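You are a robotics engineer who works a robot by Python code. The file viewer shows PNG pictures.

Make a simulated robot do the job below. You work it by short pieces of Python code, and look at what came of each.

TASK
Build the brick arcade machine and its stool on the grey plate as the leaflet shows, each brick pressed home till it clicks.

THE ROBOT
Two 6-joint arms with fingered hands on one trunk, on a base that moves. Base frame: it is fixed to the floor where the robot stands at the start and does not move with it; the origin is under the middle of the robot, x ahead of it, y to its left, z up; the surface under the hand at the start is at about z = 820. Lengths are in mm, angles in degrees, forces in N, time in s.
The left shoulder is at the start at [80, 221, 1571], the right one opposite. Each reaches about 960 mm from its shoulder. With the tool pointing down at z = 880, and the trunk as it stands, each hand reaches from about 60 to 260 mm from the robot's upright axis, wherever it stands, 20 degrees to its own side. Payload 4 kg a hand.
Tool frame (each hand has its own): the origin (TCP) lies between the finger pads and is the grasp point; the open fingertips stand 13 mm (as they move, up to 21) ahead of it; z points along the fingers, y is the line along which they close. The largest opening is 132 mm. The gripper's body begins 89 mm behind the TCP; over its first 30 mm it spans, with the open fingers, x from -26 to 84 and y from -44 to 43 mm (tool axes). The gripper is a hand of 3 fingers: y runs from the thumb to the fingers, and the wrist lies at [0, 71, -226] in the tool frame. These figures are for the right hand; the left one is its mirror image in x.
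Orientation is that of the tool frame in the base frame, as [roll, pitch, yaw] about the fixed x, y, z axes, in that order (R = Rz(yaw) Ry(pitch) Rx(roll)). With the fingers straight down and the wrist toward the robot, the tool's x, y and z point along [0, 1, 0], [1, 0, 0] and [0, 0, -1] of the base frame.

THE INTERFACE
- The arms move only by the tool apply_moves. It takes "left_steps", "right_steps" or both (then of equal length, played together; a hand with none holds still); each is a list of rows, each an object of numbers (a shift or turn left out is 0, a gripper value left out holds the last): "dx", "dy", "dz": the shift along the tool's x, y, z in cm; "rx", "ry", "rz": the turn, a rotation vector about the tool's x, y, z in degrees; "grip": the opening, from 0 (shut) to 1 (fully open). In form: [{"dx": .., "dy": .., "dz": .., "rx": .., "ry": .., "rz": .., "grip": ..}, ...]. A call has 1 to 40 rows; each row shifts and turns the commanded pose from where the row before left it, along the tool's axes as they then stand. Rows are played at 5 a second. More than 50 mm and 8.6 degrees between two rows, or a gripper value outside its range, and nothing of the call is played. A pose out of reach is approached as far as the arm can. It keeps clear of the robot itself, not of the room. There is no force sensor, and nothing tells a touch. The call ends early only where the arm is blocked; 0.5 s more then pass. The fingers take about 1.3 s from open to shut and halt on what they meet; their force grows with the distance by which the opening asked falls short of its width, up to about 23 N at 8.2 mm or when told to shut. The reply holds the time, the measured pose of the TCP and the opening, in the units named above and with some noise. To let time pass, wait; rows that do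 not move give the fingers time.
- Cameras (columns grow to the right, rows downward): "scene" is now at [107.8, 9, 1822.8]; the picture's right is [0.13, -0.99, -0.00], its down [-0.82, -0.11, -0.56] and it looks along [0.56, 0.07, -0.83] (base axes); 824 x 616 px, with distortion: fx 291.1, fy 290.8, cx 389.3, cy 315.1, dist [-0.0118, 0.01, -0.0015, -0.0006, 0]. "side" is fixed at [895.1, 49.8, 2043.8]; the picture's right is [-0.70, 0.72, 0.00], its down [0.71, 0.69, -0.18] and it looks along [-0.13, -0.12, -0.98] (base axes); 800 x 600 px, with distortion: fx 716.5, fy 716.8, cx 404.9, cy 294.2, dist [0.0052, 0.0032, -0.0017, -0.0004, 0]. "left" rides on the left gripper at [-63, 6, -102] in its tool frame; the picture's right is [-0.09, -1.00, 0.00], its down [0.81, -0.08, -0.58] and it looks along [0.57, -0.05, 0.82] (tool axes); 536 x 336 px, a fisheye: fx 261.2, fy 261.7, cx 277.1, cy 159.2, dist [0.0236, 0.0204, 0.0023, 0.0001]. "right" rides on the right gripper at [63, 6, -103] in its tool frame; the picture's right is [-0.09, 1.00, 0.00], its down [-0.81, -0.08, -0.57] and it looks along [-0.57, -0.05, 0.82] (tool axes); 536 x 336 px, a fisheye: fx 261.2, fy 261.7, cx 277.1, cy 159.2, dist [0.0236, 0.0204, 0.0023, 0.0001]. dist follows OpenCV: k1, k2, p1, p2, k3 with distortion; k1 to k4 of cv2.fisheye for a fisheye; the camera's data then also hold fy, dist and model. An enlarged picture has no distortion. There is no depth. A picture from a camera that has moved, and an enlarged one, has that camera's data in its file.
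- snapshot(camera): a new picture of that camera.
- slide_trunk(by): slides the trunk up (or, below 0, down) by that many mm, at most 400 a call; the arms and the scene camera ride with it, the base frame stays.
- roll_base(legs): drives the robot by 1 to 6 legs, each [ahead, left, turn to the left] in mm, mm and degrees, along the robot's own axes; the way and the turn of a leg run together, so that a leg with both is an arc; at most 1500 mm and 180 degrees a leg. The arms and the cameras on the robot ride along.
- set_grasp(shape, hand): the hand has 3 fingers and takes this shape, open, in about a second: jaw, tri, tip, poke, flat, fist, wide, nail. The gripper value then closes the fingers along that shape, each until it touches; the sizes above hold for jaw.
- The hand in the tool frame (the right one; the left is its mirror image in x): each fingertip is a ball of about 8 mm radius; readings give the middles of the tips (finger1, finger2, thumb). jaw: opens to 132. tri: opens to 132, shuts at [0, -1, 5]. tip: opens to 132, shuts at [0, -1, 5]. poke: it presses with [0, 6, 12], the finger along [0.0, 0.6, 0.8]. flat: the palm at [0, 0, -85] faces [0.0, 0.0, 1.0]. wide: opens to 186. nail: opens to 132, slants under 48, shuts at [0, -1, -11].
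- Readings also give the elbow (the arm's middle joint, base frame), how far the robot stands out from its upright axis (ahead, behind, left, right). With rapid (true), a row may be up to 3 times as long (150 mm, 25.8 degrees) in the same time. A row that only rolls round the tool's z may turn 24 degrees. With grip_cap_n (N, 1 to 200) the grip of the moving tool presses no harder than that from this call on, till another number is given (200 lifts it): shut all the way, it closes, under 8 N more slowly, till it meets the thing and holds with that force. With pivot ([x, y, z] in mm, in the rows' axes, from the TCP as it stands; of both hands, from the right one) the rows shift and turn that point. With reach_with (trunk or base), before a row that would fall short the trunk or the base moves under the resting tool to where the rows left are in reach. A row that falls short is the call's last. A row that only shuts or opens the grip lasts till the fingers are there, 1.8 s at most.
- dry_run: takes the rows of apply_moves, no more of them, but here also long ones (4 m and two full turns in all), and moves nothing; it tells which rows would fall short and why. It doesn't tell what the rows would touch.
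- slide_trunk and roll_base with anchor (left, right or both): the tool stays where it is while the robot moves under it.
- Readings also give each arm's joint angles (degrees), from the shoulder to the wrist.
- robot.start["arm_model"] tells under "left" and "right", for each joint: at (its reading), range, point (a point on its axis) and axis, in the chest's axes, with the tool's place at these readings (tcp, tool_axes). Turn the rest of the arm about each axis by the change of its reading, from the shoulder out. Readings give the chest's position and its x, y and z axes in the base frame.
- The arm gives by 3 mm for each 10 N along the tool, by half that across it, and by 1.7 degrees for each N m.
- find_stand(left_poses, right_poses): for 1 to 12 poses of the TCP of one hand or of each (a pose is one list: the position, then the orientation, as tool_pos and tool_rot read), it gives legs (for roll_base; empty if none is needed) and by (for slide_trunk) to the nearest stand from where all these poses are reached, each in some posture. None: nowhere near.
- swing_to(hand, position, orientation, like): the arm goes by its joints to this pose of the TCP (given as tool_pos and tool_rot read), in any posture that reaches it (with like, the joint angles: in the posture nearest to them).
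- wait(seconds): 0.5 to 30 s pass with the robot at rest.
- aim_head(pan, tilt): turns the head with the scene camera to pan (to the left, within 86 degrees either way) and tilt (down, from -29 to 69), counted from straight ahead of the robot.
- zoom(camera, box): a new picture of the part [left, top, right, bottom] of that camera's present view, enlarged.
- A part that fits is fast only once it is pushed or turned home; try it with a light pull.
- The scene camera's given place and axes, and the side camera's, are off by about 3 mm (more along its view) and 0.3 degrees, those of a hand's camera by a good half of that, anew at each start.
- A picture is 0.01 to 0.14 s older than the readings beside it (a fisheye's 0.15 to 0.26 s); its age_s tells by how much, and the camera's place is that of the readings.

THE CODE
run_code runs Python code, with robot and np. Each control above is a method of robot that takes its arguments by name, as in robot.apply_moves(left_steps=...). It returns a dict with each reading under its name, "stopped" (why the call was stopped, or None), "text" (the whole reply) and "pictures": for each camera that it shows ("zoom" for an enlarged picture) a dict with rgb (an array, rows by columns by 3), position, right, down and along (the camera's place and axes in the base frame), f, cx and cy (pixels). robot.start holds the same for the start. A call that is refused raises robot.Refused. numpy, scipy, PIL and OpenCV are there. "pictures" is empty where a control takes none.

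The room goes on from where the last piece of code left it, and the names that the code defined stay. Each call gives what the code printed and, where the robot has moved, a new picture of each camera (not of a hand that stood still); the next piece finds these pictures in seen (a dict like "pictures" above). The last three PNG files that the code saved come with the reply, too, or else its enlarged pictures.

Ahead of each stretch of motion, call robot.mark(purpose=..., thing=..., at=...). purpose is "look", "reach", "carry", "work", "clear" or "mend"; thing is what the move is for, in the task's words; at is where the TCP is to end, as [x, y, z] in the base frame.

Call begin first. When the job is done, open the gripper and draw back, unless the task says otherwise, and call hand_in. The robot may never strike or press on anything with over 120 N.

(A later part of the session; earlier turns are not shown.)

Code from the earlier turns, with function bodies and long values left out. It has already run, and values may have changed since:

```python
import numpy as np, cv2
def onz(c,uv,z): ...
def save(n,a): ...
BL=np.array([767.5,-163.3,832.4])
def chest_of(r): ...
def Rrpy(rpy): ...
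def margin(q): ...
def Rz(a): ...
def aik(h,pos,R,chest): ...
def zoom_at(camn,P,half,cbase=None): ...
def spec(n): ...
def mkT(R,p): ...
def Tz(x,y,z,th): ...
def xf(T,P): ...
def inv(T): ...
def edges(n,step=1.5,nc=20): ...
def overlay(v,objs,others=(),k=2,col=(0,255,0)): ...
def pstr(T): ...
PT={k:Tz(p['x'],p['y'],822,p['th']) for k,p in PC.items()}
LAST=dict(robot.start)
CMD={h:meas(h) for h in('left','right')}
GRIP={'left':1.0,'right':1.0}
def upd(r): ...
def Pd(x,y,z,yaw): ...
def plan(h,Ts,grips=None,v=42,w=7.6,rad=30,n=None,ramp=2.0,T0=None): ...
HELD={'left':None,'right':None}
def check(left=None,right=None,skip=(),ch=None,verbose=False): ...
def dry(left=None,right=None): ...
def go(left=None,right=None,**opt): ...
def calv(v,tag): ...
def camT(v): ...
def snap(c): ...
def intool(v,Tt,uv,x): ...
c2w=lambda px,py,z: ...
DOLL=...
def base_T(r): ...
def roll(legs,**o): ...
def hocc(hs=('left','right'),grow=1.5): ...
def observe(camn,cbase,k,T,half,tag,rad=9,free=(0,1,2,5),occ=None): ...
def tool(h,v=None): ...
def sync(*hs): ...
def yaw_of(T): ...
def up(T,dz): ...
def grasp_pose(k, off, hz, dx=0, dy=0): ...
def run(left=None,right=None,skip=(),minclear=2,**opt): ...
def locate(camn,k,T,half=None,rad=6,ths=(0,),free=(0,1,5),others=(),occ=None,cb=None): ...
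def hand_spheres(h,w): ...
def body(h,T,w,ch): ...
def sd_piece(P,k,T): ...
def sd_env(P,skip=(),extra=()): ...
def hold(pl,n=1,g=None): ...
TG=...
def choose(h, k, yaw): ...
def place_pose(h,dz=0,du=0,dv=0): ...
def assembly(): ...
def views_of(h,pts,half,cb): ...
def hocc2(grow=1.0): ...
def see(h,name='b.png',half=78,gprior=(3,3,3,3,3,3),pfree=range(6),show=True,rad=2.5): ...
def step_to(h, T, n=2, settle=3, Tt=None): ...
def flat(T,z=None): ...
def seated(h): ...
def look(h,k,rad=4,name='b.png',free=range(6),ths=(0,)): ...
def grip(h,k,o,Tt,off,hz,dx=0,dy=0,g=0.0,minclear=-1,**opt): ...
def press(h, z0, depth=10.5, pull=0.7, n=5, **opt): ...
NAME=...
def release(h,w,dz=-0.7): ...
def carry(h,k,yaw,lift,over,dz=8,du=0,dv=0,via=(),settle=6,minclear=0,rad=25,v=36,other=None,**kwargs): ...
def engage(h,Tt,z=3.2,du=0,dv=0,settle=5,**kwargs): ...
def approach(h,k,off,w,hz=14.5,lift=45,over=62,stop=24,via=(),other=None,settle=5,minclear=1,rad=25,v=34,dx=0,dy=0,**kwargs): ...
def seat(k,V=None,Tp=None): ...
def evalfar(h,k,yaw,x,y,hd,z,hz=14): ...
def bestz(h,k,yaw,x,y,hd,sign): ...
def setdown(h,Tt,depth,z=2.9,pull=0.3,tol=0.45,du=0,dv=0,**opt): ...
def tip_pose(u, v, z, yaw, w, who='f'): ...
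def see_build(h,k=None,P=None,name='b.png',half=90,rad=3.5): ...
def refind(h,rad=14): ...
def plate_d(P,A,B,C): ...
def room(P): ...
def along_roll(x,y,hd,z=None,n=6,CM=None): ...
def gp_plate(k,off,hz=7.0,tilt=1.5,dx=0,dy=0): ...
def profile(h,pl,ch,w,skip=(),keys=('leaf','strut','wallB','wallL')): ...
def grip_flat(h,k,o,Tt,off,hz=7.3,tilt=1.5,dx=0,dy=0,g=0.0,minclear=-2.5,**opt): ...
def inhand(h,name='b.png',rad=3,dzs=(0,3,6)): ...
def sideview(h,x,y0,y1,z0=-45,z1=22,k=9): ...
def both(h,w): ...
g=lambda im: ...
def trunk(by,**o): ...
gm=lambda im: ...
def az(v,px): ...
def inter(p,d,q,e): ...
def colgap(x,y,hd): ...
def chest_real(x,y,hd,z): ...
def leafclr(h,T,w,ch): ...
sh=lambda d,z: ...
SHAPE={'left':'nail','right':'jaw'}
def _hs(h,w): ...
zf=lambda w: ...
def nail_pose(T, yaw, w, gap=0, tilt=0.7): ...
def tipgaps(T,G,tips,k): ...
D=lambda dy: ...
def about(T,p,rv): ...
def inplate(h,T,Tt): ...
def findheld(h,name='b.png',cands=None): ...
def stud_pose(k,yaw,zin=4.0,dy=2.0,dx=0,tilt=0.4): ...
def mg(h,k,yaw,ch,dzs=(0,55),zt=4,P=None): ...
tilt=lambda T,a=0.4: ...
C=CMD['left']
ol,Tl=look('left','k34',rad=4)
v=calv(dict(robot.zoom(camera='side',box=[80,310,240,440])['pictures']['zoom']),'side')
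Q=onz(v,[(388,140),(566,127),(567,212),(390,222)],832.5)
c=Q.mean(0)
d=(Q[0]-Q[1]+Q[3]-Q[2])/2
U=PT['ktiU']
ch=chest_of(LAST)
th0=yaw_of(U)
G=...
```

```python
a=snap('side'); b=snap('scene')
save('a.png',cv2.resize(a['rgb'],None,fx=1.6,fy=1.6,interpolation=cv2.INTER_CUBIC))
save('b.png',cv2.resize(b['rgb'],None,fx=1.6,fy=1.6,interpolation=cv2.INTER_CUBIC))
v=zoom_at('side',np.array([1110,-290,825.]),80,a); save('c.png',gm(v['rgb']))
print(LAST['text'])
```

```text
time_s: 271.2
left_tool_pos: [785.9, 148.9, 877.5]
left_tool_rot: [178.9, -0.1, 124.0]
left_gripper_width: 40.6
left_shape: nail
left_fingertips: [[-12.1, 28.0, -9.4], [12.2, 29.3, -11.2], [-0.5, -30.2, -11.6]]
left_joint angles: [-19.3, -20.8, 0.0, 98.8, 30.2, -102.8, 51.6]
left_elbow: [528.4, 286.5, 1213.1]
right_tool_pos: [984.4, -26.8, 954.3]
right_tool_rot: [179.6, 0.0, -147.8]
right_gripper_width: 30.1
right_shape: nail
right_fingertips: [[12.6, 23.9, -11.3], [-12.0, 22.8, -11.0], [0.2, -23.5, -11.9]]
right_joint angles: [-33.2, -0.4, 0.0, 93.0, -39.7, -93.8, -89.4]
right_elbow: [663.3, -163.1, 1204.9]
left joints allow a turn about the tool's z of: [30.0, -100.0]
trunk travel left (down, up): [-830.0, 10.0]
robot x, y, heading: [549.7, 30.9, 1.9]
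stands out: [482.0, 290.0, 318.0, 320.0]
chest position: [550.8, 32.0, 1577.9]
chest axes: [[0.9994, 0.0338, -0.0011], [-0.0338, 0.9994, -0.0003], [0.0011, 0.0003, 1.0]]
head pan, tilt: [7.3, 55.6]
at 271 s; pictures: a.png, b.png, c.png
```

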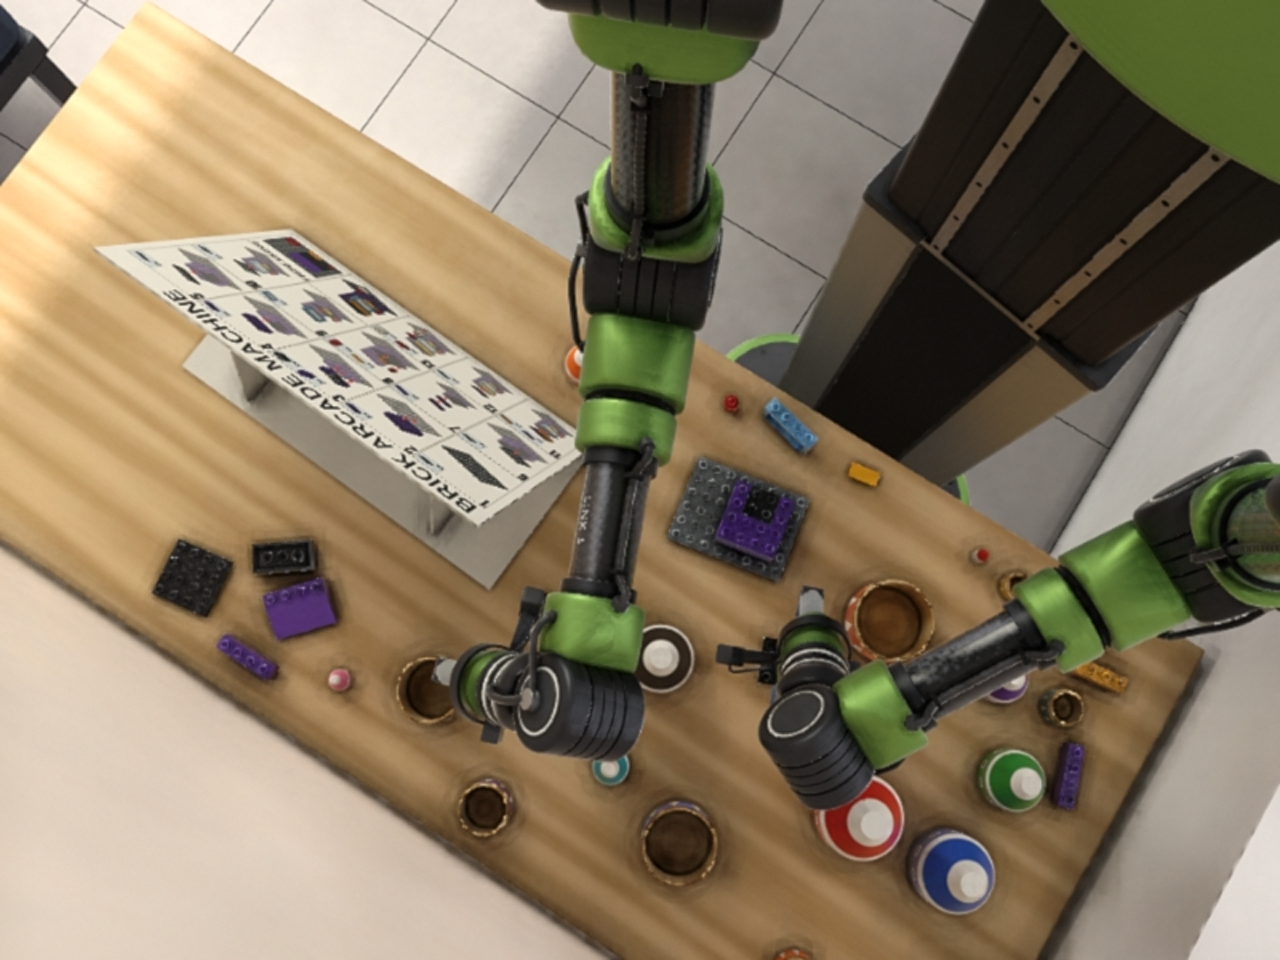

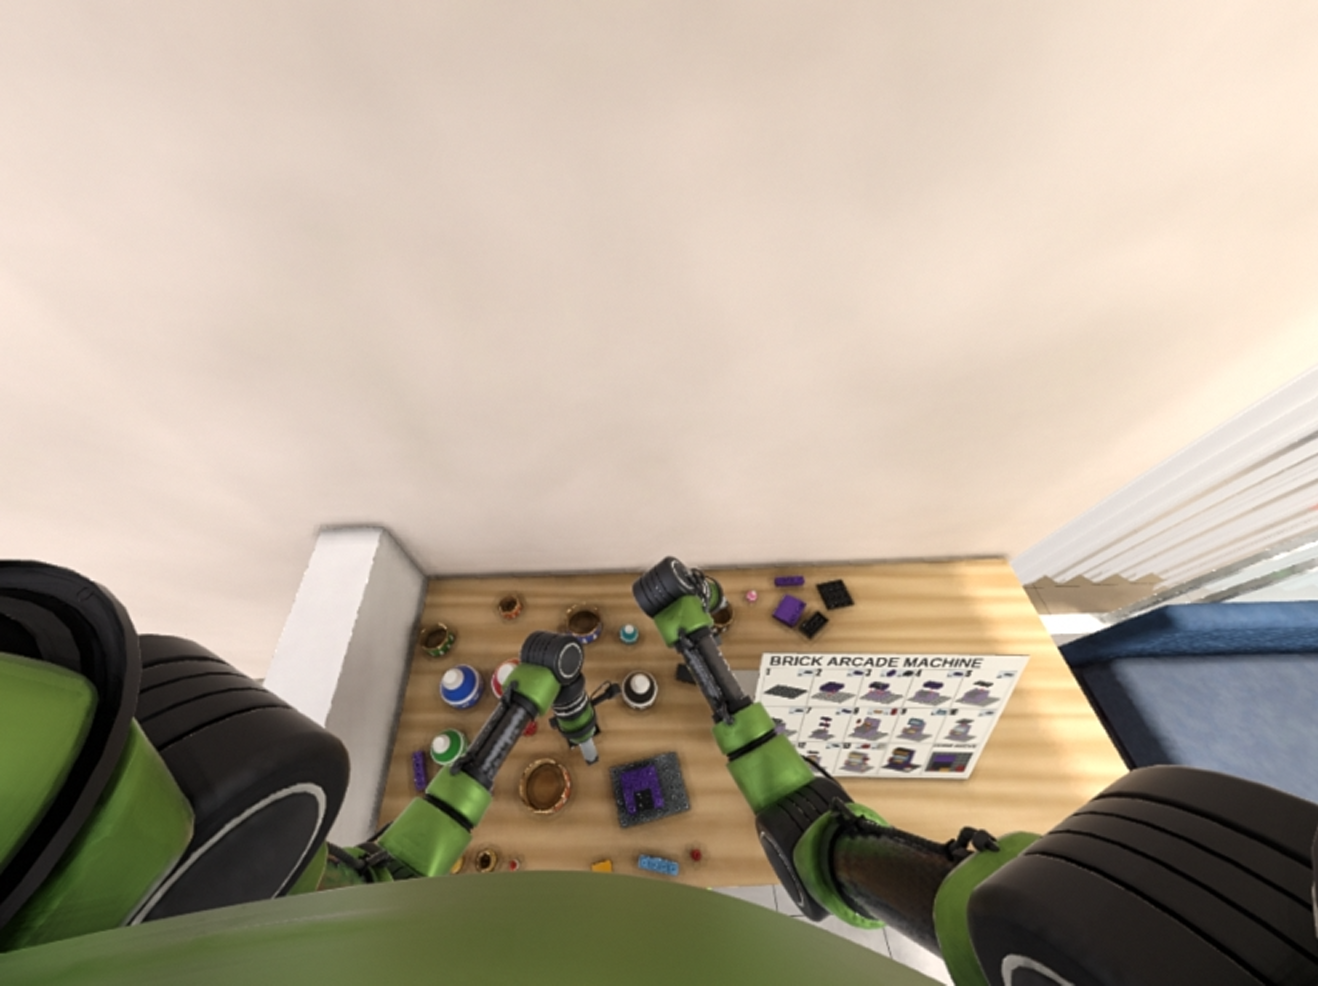

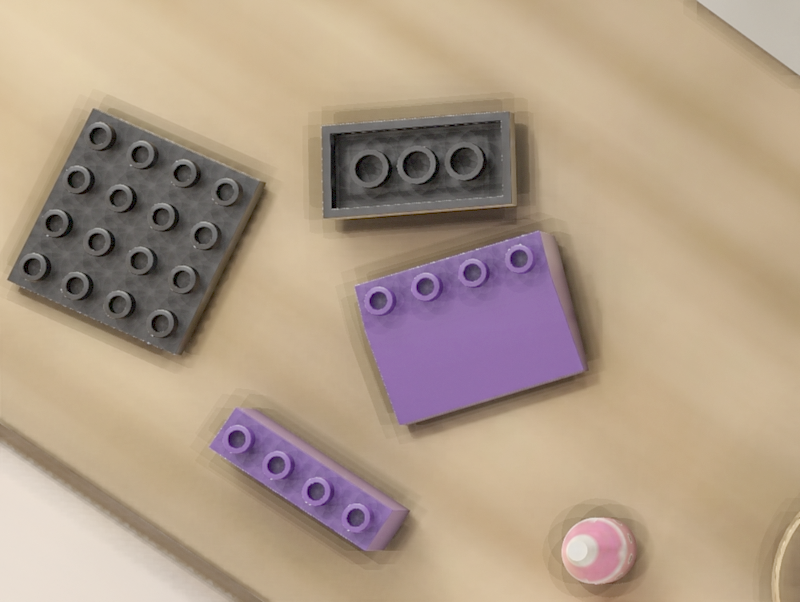

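```python
print(BL, SHAPE)
ch=chest_of(LAST); T0=PT['ktiU'].copy(); res=[]
for dxk in(-10,0,8):
  for dyk in(-10,-15,-20,-25,-30):
    for dth in(0,10,20,30):
        PT['ktiU']=T0@Tz(dxk,dyk,0,dth); G=grasp_pose('ktiU',-180,3.6)
        c=check(right=[(G,44/132)],skip=('ktiU',))['right']; lc=leafclr('right',G,44,ch); lc2=leafclr('right',up(G,25),44,ch)
        nx,ny=4,2; Q=xf(PT['ktiU'],[(a,b,3) for a in np.linspace(-32,32,9) for b in(-16,16)]+[(a,b,3) for a in(-32,32) for b in(-8,0,8)])
        dd=min(sd_piece(Q,k,PT[k]).min() for k in('slope','k44'))
        res.append((dxk,dyk,dth,round(yaw_of(G)),c['clear'][:3],lc,lc2,c['q'],round(dd)))
PT['ktiU']=T0
for r in res:
    if r[4][0]>0 and r[5][0]>25: print(r)
```

```text
[ 760.1 -158.6  829.4] {'left': 'nail', 'right': 'jaw'}
(-10, -15, 0, 139, (0.6, 'slope', 'fing'), (41, 28), (45, 22), [11, 25, 36, -33, -87, -48], 25)
(-10, -15, 10, 149, (1.9, 'slope', 'fing'), (39, 32), (43, 26), [10, 22, 41, -37, -83, -56], 30)
(-10, -15, 20, 159, (1.0, 'slope', 'fing'), (31, 36), (35, 31), [10, 19, 46, -40, -79, -64], 27)
(-10, -20, 0, 139, (5.4, 'slope', 'fing'), (37, 28), (41, 22), [12, 24, 38, -33, -87, -49], 30)
(-10, -20, 10, 149, (6.7, 'slope', 'fing'), (35, 32), (39, 26), [11, 21, 43, -37, -83, -57], 35)
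(-10, -20, 20, 159, (5.9, 'slope', 'fing'), (27, 36), (31, 31), [10, 19, 47, -40, -79, -64], 32)
(-10, -25, 0, 139, (9.9, 'slope', 'fing'), (33, 28), (37, 22), [12, 24, 39, -33, -87, -49], 34)
(-10, -25, 10, 149, (10.7, 'slope', 'fing'), (31, 31), (35, 26), [11, 21, 44, -37, -84, -57], 36)
(-10, -30, 0, 139, (13.5, 'slope', 'fing'), (30, 28), (33, 22), [13, 23, 40, -34, -87, -50], 36)
(-10, -30, 10, 149, (14.4, 'slope', 'fing'), (28, 31), (31, 26), [12, 20, 45, -37, -84, -58], 37)
(0, -15, 0, 139, (2.7, 'slope', 'fing'), (47, 30), (51, 24), [12, 28, 32, -33, -85, -47], 22)
(0, -15, 10, 149, (4.0, 'slope', 'fing'), (45, 33), (49, 27), [11, 24, 38, -37, -82, -56], 24)
(0, -15, 20, 159, (3.1, 'slope', 'fing'), (37, 37), (41, 32), [10, 21, 43, -40, -78, -64], 25)
(0, -15, 30, 169, (2.4, 'slope', 'fing'), (31, 41), (35, 37), [10, 18, 47, -42, -74, -72], 24)
(0, -20, 0, 139, (7.5, 'slope', 'fing'), (43, 30), (47, 24), [12, 27, 33, -34, -85, -48], 23)
(0, -20, 10, 149, (8.5, 'slope', 'fing'), (41, 33), (45, 27), [11, 24, 39, -37, -82, -56], 26)
(0, -20, 20, 159, (7.8, 'slope', 'fing'), (33, 37), (37, 32), [11, 21, 44, -40, -78, -64], 27)
(0, -20, 30, 169, (7.3, 'slope', 'fing'), (27, 42), (31, 37), [11, 18, 48, -42, -73, -72], 26)
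(0, -25, 0, 139, (11.4, 'slope', 'fing'), (40, 30), (44, 24), [13, 26, 35, -34, -85, -49], 25)
(0, -25, 10, 149, (12.2, 'slope', 'fing'), (38, 33), (42, 27), [12, 23, 40, -37, -82, -57], 26)
(0, -25, 20, 159, (11.6, 'slope', 'fing'), (30, 37), (34, 32), [12, 20, 45, -40, -78, -65], 28)
(0, -30, 0, 139, (15.1, 'slope', 'fing'), (36, 30), (40, 24), [13, 25, 36, -34, -85, -50], 27)
(0, -30, 10, 149, (16.1, 'slope', 'fing'), (34, 33), (38, 28), [13, 22, 41, -37, -82, -58], 28)
(0, -30, 20, 159, (15.4, 'slope', 'fing'), (26, 37), (30, 32), [12, 19, 46, -40, -78, -65], 30)
(8, -10, 10, 149, (0.8, 'slope', 'fing'), (54, 31), (58, 28), [11, 27, 33, -37, -80, -54], 16)
(8, -15, 0, 139, (4.3, 'slope', 'fing'), (52, 24), (56, 25), [12, 31, 26, -34, -82, -46], 14)
(8, -15, 10, 149, (5.6, 'slope', 'fing'), (50, 32), (54, 28), [11, 27, 34, -37, -80, -55], 17)
(8, -15, 20, 159, (4.8, 'slope', 'fing'), (42, 38), (46, 33), [11, 23, 40, -40, -77, -63], 17)
(8, -15, 30, 169, (4.1, 'slope', 'fing'), (36, 42), (40, 38), [11, 20, 45, -42, -73, -71], 17)
(8, -20, 0, 139, (9.0, 'slope', 'fing'), (49, 27), (52, 25), [13, 30, 29, -34, -83, -47], 16)
(8, -20, 10, 149, (9.9, 'slope', 'fing'), (47, 34), (50, 28), [12, 26, 36, -37, -81, -56], 18)
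(8, -20, 20, 159, (9.4, 'slope', 'fing'), (39, 38), (42, 33), [12, 22, 41, -40, -77, -64], 19)
(8, -20, 30, 169, (8.8, 'slope', 'fing'), (32, 42), (36, 38), [11, 19, 46, -43, -73, -72], 19)
(8, -25, 0, 139, (12.6, 'slope', 'fing'), (45, 28), (49, 25), [13, 29, 30, -34, -83, -48], 18)
(8, -25, 10, 149, (13.5, 'slope', 'fing'), (43, 34), (47, 28), [12, 25, 37, -38, -81, -56], 18)
(8, -25, 20, 159, (12.9, 'slope', 'fing'), (35, 38), (39, 33), [12, 22, 42, -40, -77, -65], 21)
(8, -25, 30, 169, (12.5, 'slope', 'fing'), (28, 43), (32, 38), [12, 19, 47, -43, -72, -73], 22)
(8, -30, 0, 139, (16.5, 'slope', 'fing'), (41, 30), (45, 25), [14, 28, 32, -34, -84, -49], 21)
(8, -30, 10, 149, (17.5, 'slope', 'fing'), (39, 34), (43, 28), [13, 24, 38, -38, -81, -57], 21)
(8, -30, 20, 159, (16.8, 'slope', 'fing'), (31, 38), (35, 33), [13, 21, 43, -41, -77, -65], 23)
at 271 s; pictures: none, as the robot has not moved
```

```python
ch=chest_of(LAST)
def qof(h,T,ch=None,i=0):
    s=aik(h,T[:3,3],T[:3,:3],ch or chest_of(LAST)); return None if not s else s[0][i]
print('R now',qof('right',CMD['right']).round(),'L now',qof('left',CMD['left']).round())
p=xf(PT['plate'],TG['k24'][:3])
for yw in(-157,23,113,-67):
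    q=qof('left',Pd(p[0],p[1],p[2]+8,yw)); print('L place',yw,None if q is None else q.round())
qR0=qof('right',Pd(1040,-30,1000,-170)); qL0=qof('left',CMD['left']); qL1=qof('left',Pd(p[0],p[1],p[2]+60,-157))
res=[]
for P in[(x,y,z) for x in(760,820,880) for y in(20,70,120) for z in(1000,1060,1120)]:
  for phi in(60,75,90,105,120):
    for el in(-20,0,20):
      z=np.array([np.cos(np.radians(phi))*np.cos(np.radians(el)),np.sin(np.radians(phi))*np.cos(np.radians(el)),np.sin(np.radians(el))])
      x0=np.cross([0,0,1.],z); x0/=np.linalg.norm(x0); R0=np.c_[x0,np.cross(z,x0),z]
      for psi in range(0,360,30):
        TR_=mkT(R0@Rz(np.radians(psi)),P); qr=qof('right',TR_)
        if qr is None or margin(qr)<15: continue
        for s in(90,-90):
            TL_=TR_@mkT(Rrpy([180,0,s]),[0,0,10]); ql=qof('left',TL_)
            if ql is None or margin(ql)<15: continue
            cost=np.abs(qr-qR0).max()+np.abs(ql-qL0).max()*0.7+np.abs(ql-qL1).max()
            res.append((cost,P,phi,el,psi,s,qr.round().astype(int).tolist(),ql.round().astype(int).tolist(),TR_,TL_))
res.sort(key=lambda a:a[0]); print(len(res),qR0.round(),qL1.round()); n=0
for r in res[:400]:
    c=check([(r[9],76/132)],[(r[8],32/132)])
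    if min(c['left']['clear'][0],c['right']['clear'][0])>35:
        print(round(r[0]),r[1:8],c['left']['clear'][:3],c['right']['clear'][:3],c['arms']); n+=1
        if n>25: break
```

```text
R now [-33.   0.  92. -40. -94. -89.] L now [ -19.  -20.   98.   30. -103.   51.]
L place -157 [ -71.  -28.  102.   -3.  -34. -176.]
L place 23 [ -70.   -7.   86.    1. -119.    2.]
L place 113 [-55. -17.  95.  39. -90.  71.]
L place -67 [-86. -16.  94. -38. -92. -69.]
869 [ -28.   11.   86.  -40. -108.  -80.] [ -71.  -30.  113.   -3.  -42. -176.]
268 ((760, 20, 1060), 120, -20, 330, -90, [-5, -29, 119, 38, -85, -133], [-4, -34, 87, 87, -90, -72]) (72.4, 'doll7', 'wrist') (47.0, 'leaf', 'link') 20
271 ((760, 20, 1120), 120, -20, 330, -90, [-5, -29, 129, 38, -93, -127], [-4, -39, 102, 87, -91, -63]) (125.2, 'doll7', 'wrist') (73.5, 'leaf', 'palm') 20
272 ((820, 20, 1120), 120, -20, 330, -90, [-3, -19, 123, 38, -96, -126], [-3, -32, 99, 87, -92, -58]) (106.1, 'doll5', 'wrist') (45.3, 'leaf', 'palm') 20
277 ((820, 70, 1120), 120, -20, 300, -90, [-11, -22, 120, 51, -75, -148], [19, -36, 105, 72, -94, -83]) (137.1, 'doll5', 'wrist') (75.0, 'leaf', 'link') 20
279 ((820, 20, 1120), 105, -20, 300, -90, [3, -32, 126, 51, -71, -150], [1, -28, 102, 73, -92, -79]) (107.2, 'doll5', 'wrist') (52.7, 'leaf', 'palm') 20
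280 ((880, 70, 1120), 120, -20, 300, -90, [-8, -13, 113, 51, -78, -148], [12, -28, 102, 74, -89, -77]) (105.9, 'doll5', 'wrist') (57.6, 'leaf', 'cam') 20
280 ((760, 20, 1120), 105, -20, 300, -90, [3, -42, 131, 53, -68, -156], [2, -37, 106, 73, -92, -83]) (137.0, 'doll5', 'wrist') (91.8, 'leaf', 'palm') 20
282 ((820, 20, 1120), 60, -20, 240, -90, [-60, -50, 122, -117, -41, -3], [-3, -11, 89, 73, -95, -133]) (109.3, 'doll5', 'wrist') (98.0, 'leaf', 'cam') 20
282 ((820, 20, 1120), 120, -20, 300, -90, [1, -23, 121, 54, -84, -156], [-6, -37, 106, 80, -71, -78]) (140.6, 'doll5', 'wrist') (45.5, 'leaf', 'cam') 20
295 ((760, 20, 1120), 120, 0, 330, -90, [4, -26, 115, 56, -97, -133], [-2, -45, 119, 70, -90, -41]) (183.9, 'wallL', 'wrist') (42.3, 'leaf', 'link') 20
296 ((760, 70, 1120), 75, -20, 240, -90, [-77, -49, 121, -115, -42, -6], [17, -27, 101, 71, -99, -139]) (107.7, 'doll5', 'wrist') (137.5, 'leaf', 'cam') 20
297 ((820, 20, 1060), 60, -20, 240, -90, [-60, -46, 109, -124, -45, 7], [-3, -7, 75, 72, -92, -143]) (55.4, 'doll0', 'fing') (71.7, 'leaf', 'cam') 20
299 ((820, 20, 1120), 60, 0, 240, -90, [-60, -44, 105, -138, -60, 28], [-5, -14, 106, 56, -95, -128]) (129.9, 'doll0', 'fing') (79.1, 'leaf', 'cam') 20
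302 ((880, 20, 1120), 60, 0, 60, 90, [8, -29, 112, 70, -99, -34], [-4, -5, 98, 56, -96, -128]) (86.4, 'wallB', 'wrist') (58.1, 'leaf', 'wrist') 20
305 ((820, 20, 1060), 60, 0, 60, 90, [11, -34, 104, 67, -97, -48], [-5, -13, 95, 56, -89, -136]) (69.9, 'doll0', 'fing') (81.1, 'leaf', 'link') 20
305 ((820, 20, 1060), 60, -20, 60, 90, [1, -37, 119, 54, -95, -23], [-3, -7, 75, 72, -92, -143]) (55.4, 'doll0', 'fing') (97.7, 'leaf', 'fing') 20
305 ((760, 20, 1000), 60, 0, 60, 90, [18, -37, 93, 62, -97, -63], [-5, -18, 89, 57, -82, -145]) (39.3, 'doll0', 'fing') (81.8, 'doll2', 'wrist') 20
306 ((760, 20, 1060), 60, -20, 60, 90, [0, -46, 122, 54, -91, -27], [-4, -16, 83, 73, -92, -144]) (43.6, 'doll5', 'wrist') (133.2, 'leaf', 'fing') 20
306 ((880, 20, 1060), 60, -20, 60, 90, [1, -27, 114, 55, -98, -19], [-3, 2, 65, 72, -92, -144]) (67.3, 'doll0', 'fing') (51.5, 'leaf', 'link') 20
307 ((880, 70, 1060), 60, -20, 240, -90, [-46, -36, 107, -132, -31, 10], [5, 3, 64, 69, -99, -146]) (67.7, 'wallB', 'wrist') (71.2, 'leaf', 'cam') 20
307 ((820, 20, 1060), 60, 20, 60, 90, [10, -28, 86, 81, -99, -68], [-11, -16, 111, 37, -87, -128]) (92.0, 'doll0', 'fing') (45.5, 'leaf', 'wrist') 20
308 ((760, 20, 1060), 75, 0, 270, -90, [-75, -47, 100, -123, -53, 48], [-4, -26, 106, 48, -94, -106]) (104.3, 'doll0', 'fing') (99.1, 'leaf', 'palm') 20
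308 ((820, 20, 1120), 60, 20, 240, -90, [-59, -34, 87, -145, -82, 47], [-11, -16, 121, 38, -95, -122]) (151.9, 'doll0', 'fing') (74.7, 'leaf', 'cam') 20
310 ((880, 70, 1060), 60, -20, 60, 90, [-13, -26, 113, 56, -87, -11], [5, 3, 64, 69, -99, -146]) (67.7, 'wallB', 'wrist') (43.6, 'leaf', 'wrist') 20
311 ((760, 70, 1060), 75, -20, 240, -90, [-77, -45, 109, -122, -46, 4], [17, -23, 88, 70, -96, -148]) (57.2, 'doll5', 'wrist') (115.1, 'leaf', 'cam') 20
311 ((820, 20, 1060), 60, 0, 240, -90, [-60, -39, 91, -141, -66, 34], [-5, -13, 95, 56, -89, -136]) (69.9, 'doll0', 'fing') (57.6, 'leaf', 'cam') 20
at 271 s; pictures: none, as the robot has not moved
```

```python
zc=LAST['chest position'][2]
for st in[(400,45,0),(430,45,0),(450,30,2),(400,30,2),(360,45,0)]:
    c2=chest_real(*st,zc); print(st,[(k,mg('left',k,-157,c2),mg('right',k,-157,c2),mg('right',k,23,c2)) for k in('k24','k34','p14R')], 'k34pick',mg('left','k34',-144.5,c2,P=PT['k34'][:3,3]),mg('right','k34',35.5,c2,P=PT['k34'][:3,3]))
c2=chest_real(400,45,0,zc); qL1=qof('left',Pd(p[0],p[1],p[2]+60,-157),c2); print(qL1.round())
res=[]
for P in[(x,y,z) for x in(760,820,880) for y in(20,70,120) for z in(1000,1060,1120)]:
  for phi in(60,75,90,105,120):
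    for el in(-30,-15,0,15,30):
      z=np.array([np.cos(np.radians(phi))*np.cos(np.radians(el)),np.sin(np.radians(phi))*np.cos(np.radians(el)),np.sin(np.radians(el))])
      x0=np.cross([0,0,1.],z); x0/=np.linalg.norm(x0); R0=np.c_[x0,np.cross(z,x0),z]
      for psi in range(0,360,20):
        TR_=mkT(R0@Rz(np.radians(psi)),P); qr=qof('right',TR_)
        if qr is None or margin(qr)<15 or abs(qr[4])<25: continue
        for s in(90,-90):
            TL_=TR_@mkT(Rrpy([180,0,s]),[0,0,10]); ql=qof('left',TL_)
            if ql is None or margin(ql)<15 or abs(ql[4])<25: continue
            cost=2*np.abs(qr-qR0).max()+np.abs(ql-qL0).max()*0.7+np.abs(ql-qL1).max()
            res.append((cost,P,phi,el,psi,s,qr.round().astype(int).tolist(),ql.round().astype(int).tolist(),TR_,TL_))
res.sort(key=lambda a:a[0]); n=0
for r in res[:600]:
    c=check([(r[9],76/132)],[(r[8],32/132)])
    if min(c['left']['clear'][0],c['right']['clear'][0])>40:
        print(round(r[0]),r[1:8],c['left']['clear'][:3],c['right']['clear'][:3],c['arms']); n+=1
        if n>20: break
```

```text
(400, 45, 0) [('k24', (27, 1), (9, -1), (29, 1)), ('k34', (17, 1), (7, -1), (31, 1)), ('p14R', (28, 1), (8, -1), (28, 1))] k34pick (46, 1) (33, 1)
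(430, 45, 0) [('k24', (22, 1), (6, -1), (32, 1)), ('k34', (11, 1), (4, -1), (34, 1)), ('p14R', (23, 1), (6, -1), (31, 1))] k34pick (45, 1) (33, 1)
(450, 30, 2) [('k24', (22, 1), (3, -1), (36, 1)), ('k34', (10, 1), (1, -1), (38, 1)), ('p14R', (24, 1), (3, -1), (35, 1))] k34pick (44, 1) (35, 1)
(400, 30, 2) [('k24', (30, 1), (7, -1), (31, 1)), ('k34', (21, 1), (5, -1), (33, 1)), ('p14R', (31, 1), (7, -1), (30, 1))] k34pick (49, 1) (34, 1)
(360, 45, 0) [('k24', (32, 1), (12, -1), (27, 1)), ('k34', (24, 1), (10, -1), (28, 1)), ('p14R', (33, 1), (11, -1), (26, 1))] k34pick (47, 1) (32, 1)
[-40. -16. 103.  21. -52. 145.]
264 ((820, 120, 1120), 75, -15, 340, 90, [-45, -35, 130, 6, -57, -41], [24, -18, 84, 113, -99, 152]) (47.0, 'doll5', 'wrist') (143.8, 'leaf', 'palm') 20
267 ((880, 70, 1120), 60, -15, 340, 90, [-35, -36, 130, 2, -56, -35], [5, -3, 71, 114, -95, 152]) (61.8, 'doll5', 'wrist') (100.4, 'leaf', 'palm') 20
270 ((880, 120, 1120), 75, -15, 340, 90, [-33, -27, 126, 14, -63, -54], [19, -10, 77, 115, -94, 151]) (43.7, 'doll5', 'wrist') (111.6, 'leaf', 'link') 20
278 ((880, 20, 1060), 60, -15, 340, 90, [-17, -38, 121, 17, -48, -59], [-4, 3, 51, 117, -94, 137]) (42.1, 'doll5', 'wrist') (49.6, 'leaf', 'palm') 20
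282 ((760, 70, 1060), 75, -15, 0, 90, [-38, -44, 124, 24, -53, -45], [20, -24, 81, 102, -93, 156]) (57.7, 'doll5', 'wrist') (135.2, 'leaf', 'tab') 20
288 ((820, 120, 1120), 90, -15, 340, 90, [-31, -29, 127, 24, -67, -72], [30, -26, 89, 116, -93, 146]) (74.3, 'doll5', 'wrist') (118.6, 'leaf', 'link') 20
290 ((760, 70, 1060), 75, -15, 340, 90, [-51, -46, 124, 2, -40, -35], [17, -22, 74, 114, -99, 137]) (46.5, 'doll5', 'wrist') (135.6, 'leaf', 'palm') 20
296 ((820, 120, 1120), 75, 0, 340, 90, [-40, -37, 122, 24, -36, -56], [27, -21, 97, 101, -98, 152]) (103.2, 'wallL', 'wrist') (128.1, 'leaf', 'link') 20
297 ((880, 120, 1120), 90, -15, 340, 90, [-23, -21, 122, 27, -73, -78], [22, -19, 84, 120, -85, 145]) (44.6, 'doll5', 'wrist') (94.5, 'leaf', 'link') 20
297 ((820, 120, 1060), 90, -15, 0, 90, [-28, -26, 116, 31, -74, -65], [33, -22, 79, 103, -91, 156]) (46.3, 'doll6', 'wrist') (69.1, 'leaf', 'wrist') 20
299 ((880, 120, 1120), 75, 0, 340, 90, [-28, -29, 118, 33, -45, -69], [21, -13, 91, 103, -92, 152]) (104.4, 'doll5', 'wrist') (81.0, 'leaf', 'wrist') 20
299 ((760, 70, 1060), 105, -15, 0, 90, [-18, -30, 118, 35, -86, -87], [44, -38, 85, 105, -90, 146]) (57.5, 'doll7', 'wrist') (71.1, 'leaf', 'wrist') 20
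300 ((760, 70, 1060), 90, -15, 0, 90, [-22, -37, 122, 33, -72, -73], [28, -32, 84, 106, -89, 151]) (50.6, 'doll7', 'wrist') (107.4, 'leaf', 'link') 20
303 ((880, 70, 1120), 60, 0, 340, 90, [-31, -38, 122, 17, -33, -47], [7, -6, 84, 102, -93, 153]) (98.5, 'wallB', 'wrist') (88.9, 'leaf', 'palm') 20
303 ((820, 120, 1060), 75, 0, 340, 90, [-40, -34, 110, 31, -28, -64], [27, -17, 83, 100, -100, 142]) (52.6, 'doll5', 'wrist') (90.6, 'doll0', 'fing') 20
304 ((880, 120, 1060), 75, 0, 340, 90, [-28, -27, 107, 40, -37, -78], [21, -9, 76, 102, -94, 142]) (49.8, 'doll5', 'wrist') (52.4, 'leaf', 'wrist') 20
305 ((820, 120, 1060), 105, -15, 0, 90, [-23, -18, 110, 34, -86, -80], [39, -30, 83, 108, -85, 151]) (49.8, 'doll7', 'wrist') (47.0, 'leaf', 'wrist') 20
305 ((760, 70, 1120), 105, -15, 0, 90, [-18, -30, 128, 35, -94, -82], [44, -45, 100, 105, -88, 154]) (109.5, 'doll7', 'wrist') (105.8, 'leaf', 'link') 20
306 ((880, 20, 1120), 75, -15, 340, 90, [-4, -33, 129, 29, -71, -84], [-3, -13, 80, 124, -77, 141]) (53.9, 'doll5', 'wrist') (45.5, 'leaf', 'palm') 20
307 ((820, 120, 1120), 105, -15, 340, 90, [-24, -22, 122, 32, -80, -90], [35, -33, 92, 121, -87, 139]) (88.5, 'doll7', 'wrist') (101.6, 'leaf', 'wrist') 20
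309 ((820, 70, 1060), 90, -15, 0, 90, [-15, -29, 117, 34, -80, -77], [16, -25, 81, 113, -78, 151]) (59.1, 'doll5', 'wrist') (60.9, 'leaf', 'link') 20
at 271 s; pictures: none, as the robot has not moved
```

```python
ch=chest_of(LAST); T0=PT['ktiU']
Gp=Pd(T0[0,3],T0[1,3],842.7,-221.4)
def leafpath(h,pl,w=40,ch=None):
    L=[leafclr(h,T,w if g is None else g*132,ch or chest_of(LAST)) for T,g in pl]; return [l[0] for l in L],min(l[1] for l in L)
g0=GRIP['right']; GRIP['right']=1.0
pl=plan('right',[Pd(1062,-75,958,-156),Pd(1100,-230,945,-180),Pd(1082,-305,905,-212),up(Gp,20)],[0.5,0.15,2/132,None],rad=40,v=36,ramp=2.5); GRIP['right']=g0
print(check(right=pl),dry(right=pl)); print(leafpath('right',pl))
print(leafclr('right',Gp,2,ch),check(right=[(Gp,2/132)],skip=('ktiU',)))
```

```text
{'right': {'n': 15, 'clear': (16.9, 'ktiU', 'fing', 14), 'margin': (19, 11), 'jump': 7, 'q': [10, 25, 42, -33, -92, -51]}, 'arms': 72} ['every row is in reach']
([60, 58, 63, 72, 77, 81, 84, 85, 85, 82, 79, 79, 74, 71, 70], 19)
(67, 29) {'right': {'n': 1, 'clear': (10.1, 'slope', 'fing', 0), 'margin': (29, 0), 'jump': 0, 'q': [10, 29, 32, -33, -86, -47]}, 'arms': 292}
at 271 s; pictures: scene, side
```

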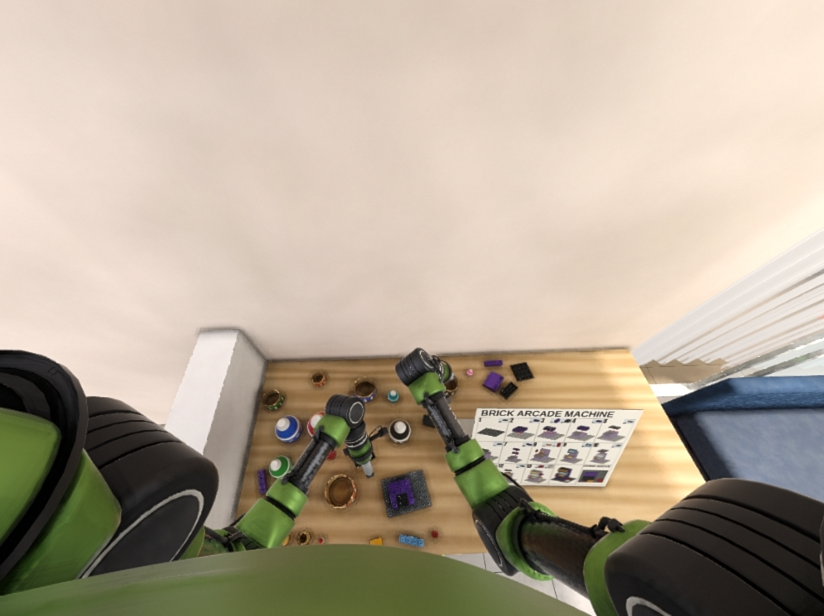

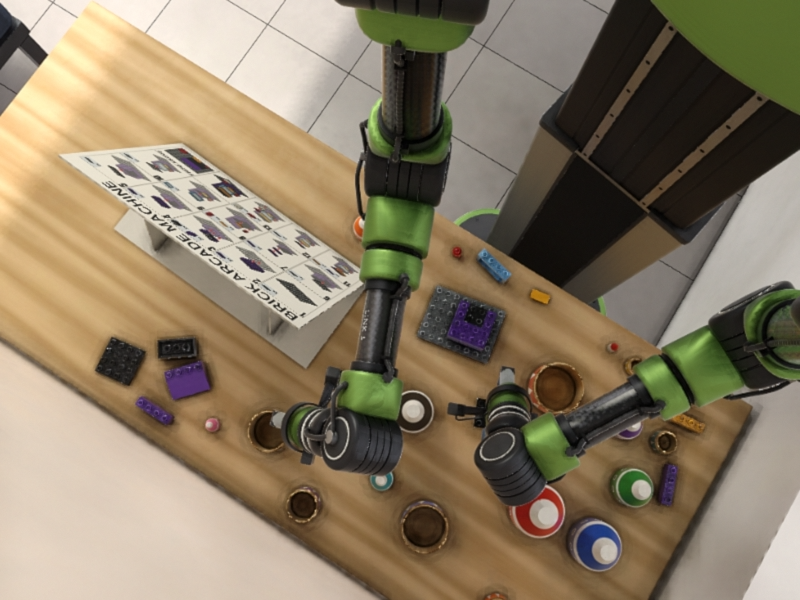

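```python
robot.mark(purpose='mend',thing='black 2x4 plate',at=Gp[:3,3].round().tolist())
upd(robot.set_grasp(shape='jaw',hand='right')); GRIP['right']=1.0; SHAPE['right']='jaw'
pl=hold(plan('right',[Pd(1062,-75,958,-156),Pd(1100,-230,945,-180),Pd(1082,-305,905,-212),up(Gp,18)],[0.5,0.15,3/132,None],rad=40,v=36,ramp=2.5),5)
r=run(right=pl)
o,Tt=look('right','ktiU',rad=5); print(pstr(Tt)); print(inplate('right',o['T'],Tt))
```

```text
{'right': {'n': 20, 'clear': (14.9, 'ktiU', 'fing', 14), 'margin': (19, 11), 'jump': 8, 'q': [10, 25, 42, -33, -91, -50]}, 'arms': 72} 
right t 276.3 at [1076.1, -313.3, 859.5] [179.7, 0.2, 138.7] err [ 1.5 -2.8 -1.2] w 2.7 [[11.9, 8.8, 4.5], [-11.4, 9.0, 5.3], [0.0, -10.8, 4.3]]
ktiU [1075.36 -308.25 824.17 | -0.36 1.83 -41.44] was [1074.58 -310.53 826.30 | 0.00 0.00 -41.41] s 7.3 95 96 0.02 | in tool [3.38 1.63 33.72 | 179.30 -1.94 -179.87]
[1076.64 -311.82 857.89 | 179.67 0.11 138.68]
[[ -9.5   6.8  29. ]
 [ 13.8   7.   29. ]
 [  2.4 -12.8  29.4]]
at 276 s; pictures: scene, right, side, b.png
```

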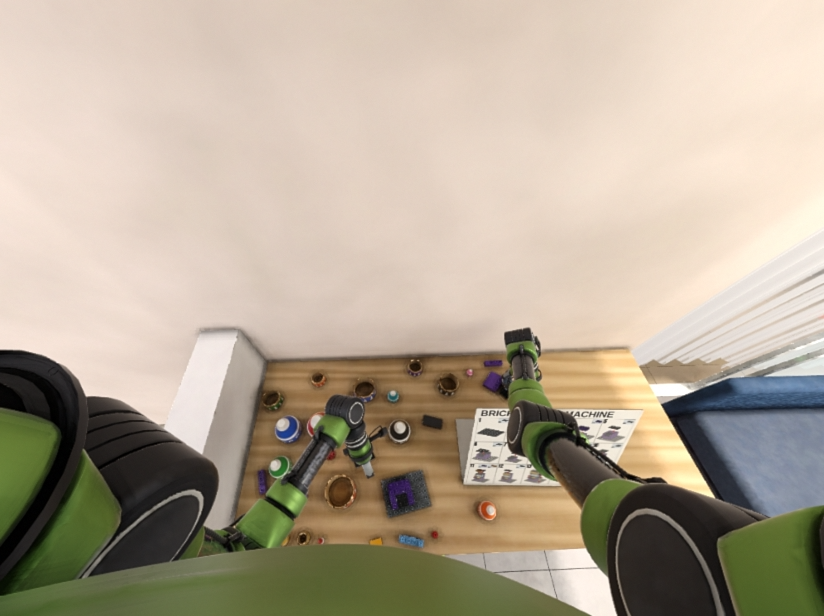

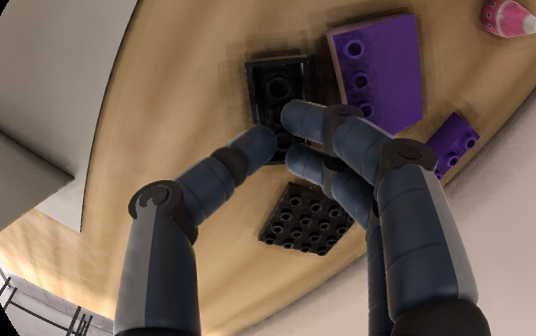

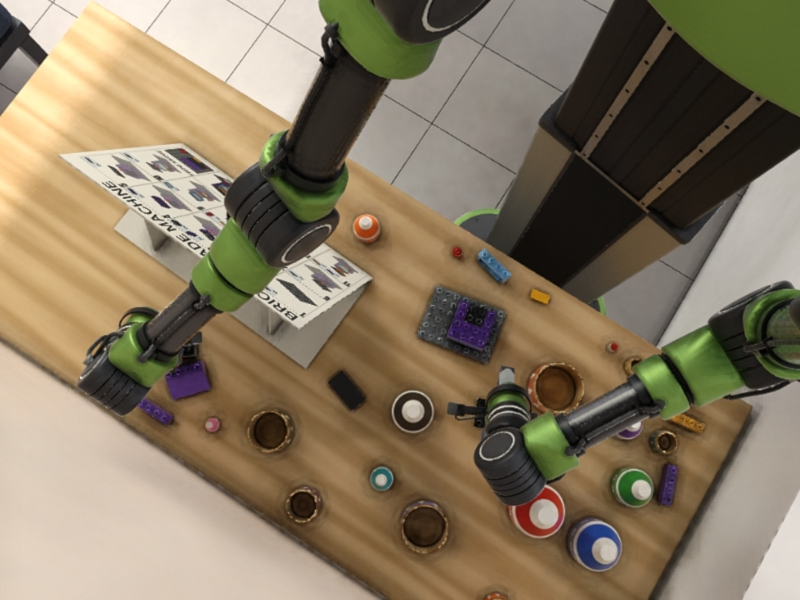

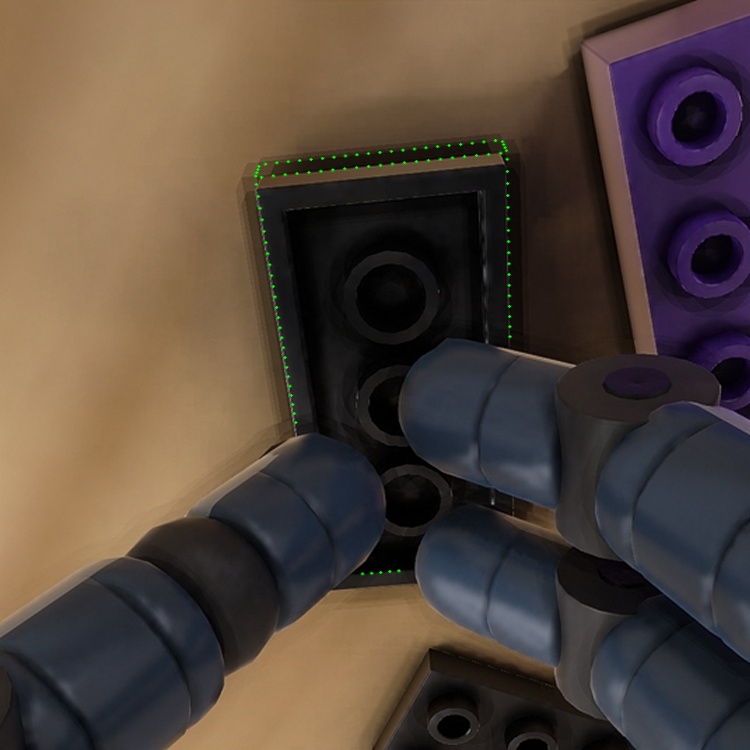

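```python
_edges0=edges; UD=dict(wall=3.1,ro=6.55,ri=4.9)
def edges(n,step=1.5,nc=20):
    P,T,K=_edges0(n,step,nc)
    if n!='ktiU': return P,T,K
    h=spec(n)[2]; a=32-UD['wall']; b=16-UD['wall']; Ps=[];Ts=[]
    for x in np.arange(-a+1,a,1.5):
        for s in(-b,b): Ps.append((x,s,h)); Ts.append((1,0,0))
    for y in np.arange(-b+1,b,1.5):
        for s in(-a,a): Ps.append((s,y,h)); Ts.append((0,1,0))
    for x in(-16,0,16):
        for r in(UD['ro'],UD['ri']):
            for s in np.arange(28)*2*np.pi/28: Ps.append((x+r*np.cos(s),r*np.sin(s),h)); Ts.append((-np.sin(s),np.cos(s),0))
    return np.vstack([P,Ps]),np.vstack([T,Ts]),np.r_[K,[3]*len(Ps)]
cb=snap('right'); Tt=tool('right',cb); best=None
for d in(-2,0,2,4):
    o=locate('right','ktiU',PT['ktiU']@Tz(d,0,0,0),rad=1.5,free=range(6),occ=hocc2(),cb=cb); print(d,pstr(o['T']),o['inf'])
    if best is None or o['inf']['n']>best['inf']['n']: best=o
o=best; v=dict(o['v']); v['rgb']=gm(v['rgb']); save('b.png',overlay(v,[('ktiU',o['T'])],k=1.6)); print(inplate('right',o['T'],Tt))
os_=locate('right','slope',PT['slope'],rad=4,free=range(6),occ=hocc2(),cb=cb); print(pstr(os_['T']),os_['inf'])
```

```text
-2 [1075.22 -311.25 824.39 | 1.36 -0.78 -40.75] {'n': 184, 'nvis': 262, 'med': 0.04, 'sd': [0.2, 0.3, 0.53, 1.99, 0.51, 0.42]}
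0 [1074.97 -310.78 825.63 | 0.39 0.34 -41.15] {'n': 183, 'nvis': 260, 'med': 0.01, 'sd': [0.24, 0.23, 0.56, 1.66, 0.53, 0.36]}
2 [1074.89 -311.68 824.28 | -0.77 -0.87 -41.65] {'n': 204, 'nvis': 266, 'med': 0.04, 'sd': [0.17, 0.21, 0.41, 1.73, 0.52, 0.35]}
4 [1078.36 -314.43 825.42 | 0.65 -1.71 -41.23] {'n': 166, 'nvis': 233, 'med': 0.02, 'sd': [0.22, 0.3, 0.56, 2.1, 0.59, 0.43]}
[[-10.1   9.4  29.4]
 [ 13.2   9.8  28.3]
 [  1.9 -10.1  29.1]]
[1101.19 -255.02 822.22 | 2.35 -0.45 -29.16] {'n': 344, 'nvis': 368, 'med': 0.02, 'sd': [0.12, 0.16, 0.36, 0.23, 0.24, 0.13]}
at 276 s; pictures: b.png
```

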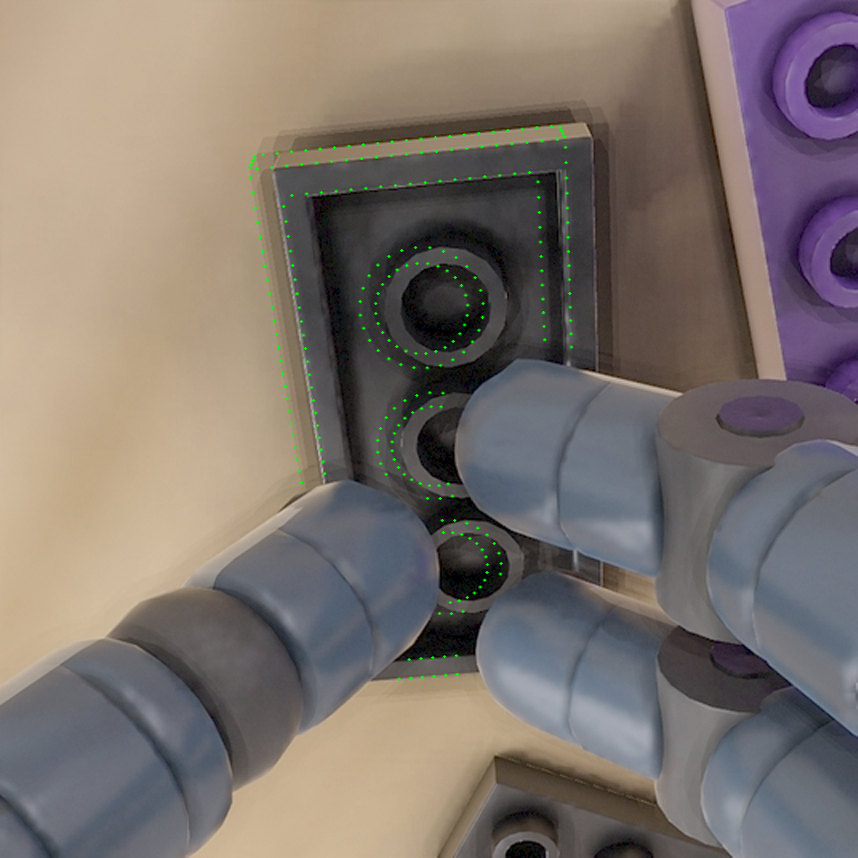

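```python
UD.update(wall=3.4,ro=6.6,ri=4.5)
T1=PT['ktiU']@Tz(1,2.7,0,0)
o=locate('right','ktiU',T1,rad=1.2,free=range(6),occ=hocc2(),cb=cb); print(pstr(o['T']),o['inf'])
v=dict(o['v']); v['rgb']=gm(v['rgb']); save('b.png',overlay(v,[('ktiU',o['T'])],k=1.6)); print(inplate('right',o['T'],Tt))
```

```text
[1076.65 -309.33 824.80 | -0.19 -0.19 -41.31] {'n': 198, 'nvis': 249, 'med': 0.01, 'sd': [0.12, 0.16, 0.31, 1.3, 0.35, 0.21]}
[[-10.2   6.9  28.7]
 [ 13.1   7.1  27.8]
 [  1.7 -12.7  28.7]]
at 276 s; pictures: b.png
```

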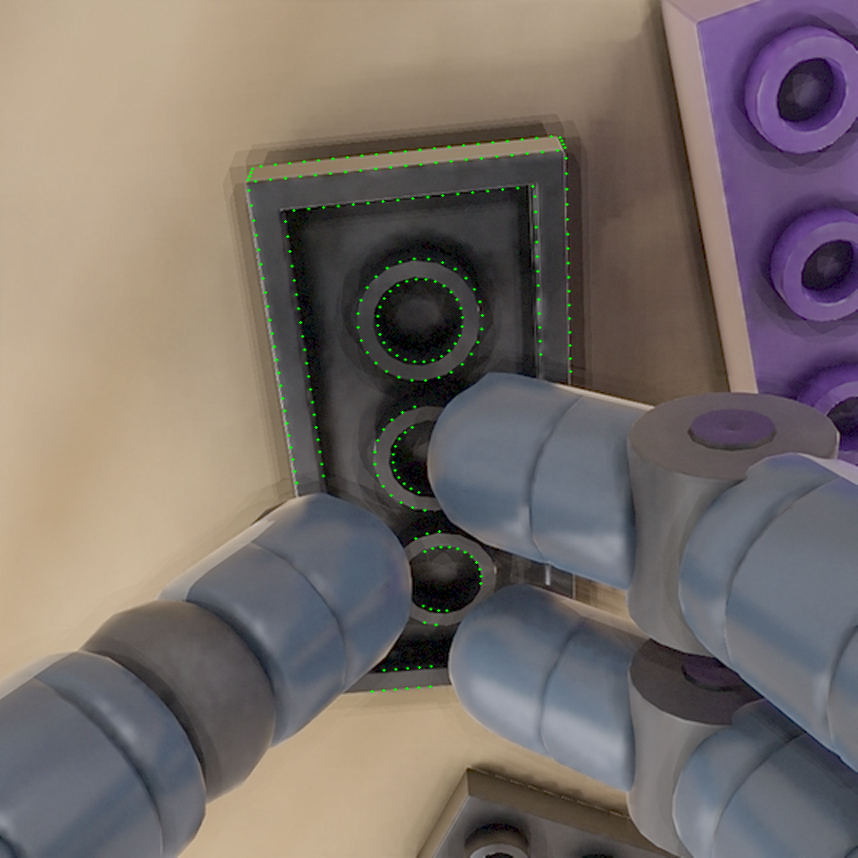

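```python
PT['ktiU']=flat(o['T'],o['T'][2,3]); PT['slope']=flat(os_['T']); CMD['right']=Tt; K0=PT['ktiU'].copy()
def onk(K,hz,dy=0): 
    G=Pd(K[0,3],K[1,3],K[2,3]+hz+4.6,yaw_of(K)-180); G[:3,3]+=G[:3,:3]@[0,0.8+dy,0]; return G
K1=K0@Tz(3,-21,0,6)
A=onk(K0,12.1); B=onk(K1,12.1); C=onk(K1,24)
pl=hold(plan('right',[A],v=8,ramp=1.5),3)+hold(plan('right',[B],v=6,ramp=1.5,T0=A),2)+plan('right',[C],n=2,ramp=1,T0=B)+[(C,46/132)]; pl=hold(pl,4)
print(leafpath('right',pl,w=3))
robot.mark(purpose='mend',thing='black 2x4 plate',at=B[:3,3].round().tolist())
r=run(right=pl,skip=('ktiU',),grip_cap_n=12)
PT['ktiU']=K1
def lookU(h,rad=5,name='b.png'):
    cb=snap(h); Tt=tool(h,cb); best=None; oc=hocc2()
    for dx,dy,rd in[(0,0,rad),(0,0,1.2),(0,2.5,1.2),(0,-2.5,1.2),(2.5,0,1.2),(-2.5,0,1.2)]:
        o=locate(h,'ktiU',PT['ktiU']@Tz(dx,dy,0,0),rad=rd,free=range(6),occ=oc,cb=cb,ths=(0,-4,4) if rd>2 else (0,)); sc=o['inf']['n']/o['inf']['nvis']
        print(pstr(o['T']),o['inf']['n'],o['inf']['nvis'],round(o['s'],1))
        if best is None or sc>best[0]: best=(sc,o)
    o=best[1]; v=dict(o['v']); v['rgb']=gm(v['rgb']); save(name,overlay(v,[('ktiU',o['T'])],k=1.4)); print('best',pstr(o['T'])); print(inplate(h,o['T'],Tt).tolist()); return o,Tt
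o,Tt=lookU('right')
```

```text
([70, 70, 69, 69, 69, 69, 69, 68, 64, 59, 55, 51, 50, 50, 50, 50, 51, 51, 51, 51, 51, 51], 25)
{'right': {'n': 22, 'clear': (9.5, 'slope', 'fing', 3), 'margin': (25, 0), 'jump': 4, 'q': [12, 23, 44, -36, -87, -56]}, 'arms': 286} 
right t 281.4 at [1064.3, -327.2, 856.6] [-179.9, 0.0, 144.7] err [-1.2 -0.8  3.2] w 45.4 [[11.8, 31.2, 5.3], [-12.8, 30.7, 5.0], [0.6, -32.4, 4.4]]
[1063.23 -325.70 825.45 | -0.32 -0.11 -35.41] 353 436 6.5
[1063.21 -325.67 825.52 | -0.19 -0.09 -35.40] 347 436 6.3
[1065.81 -325.03 821.57 | 0.09 -3.80 -35.27] 247 436 5.0
[1062.41 -327.43 824.62 | -0.41 -0.80 -35.66] 274 436 4.8
[1065.55 -327.41 825.25 | -0.15 0.67 -35.51] 302 436 4.8
[1063.22 -325.70 825.42 | -0.22 -0.09 -35.40] 347 436 7.7
best [1063.23 -325.70 825.45 | -0.32 -0.11 -35.41]
[[-10.4, 30.2, 25.2], [14.2, 29.7, 25.4], [0.8, -33.4, 25.8]]
at 281 s; pictures: scene, right, side, b.png
```

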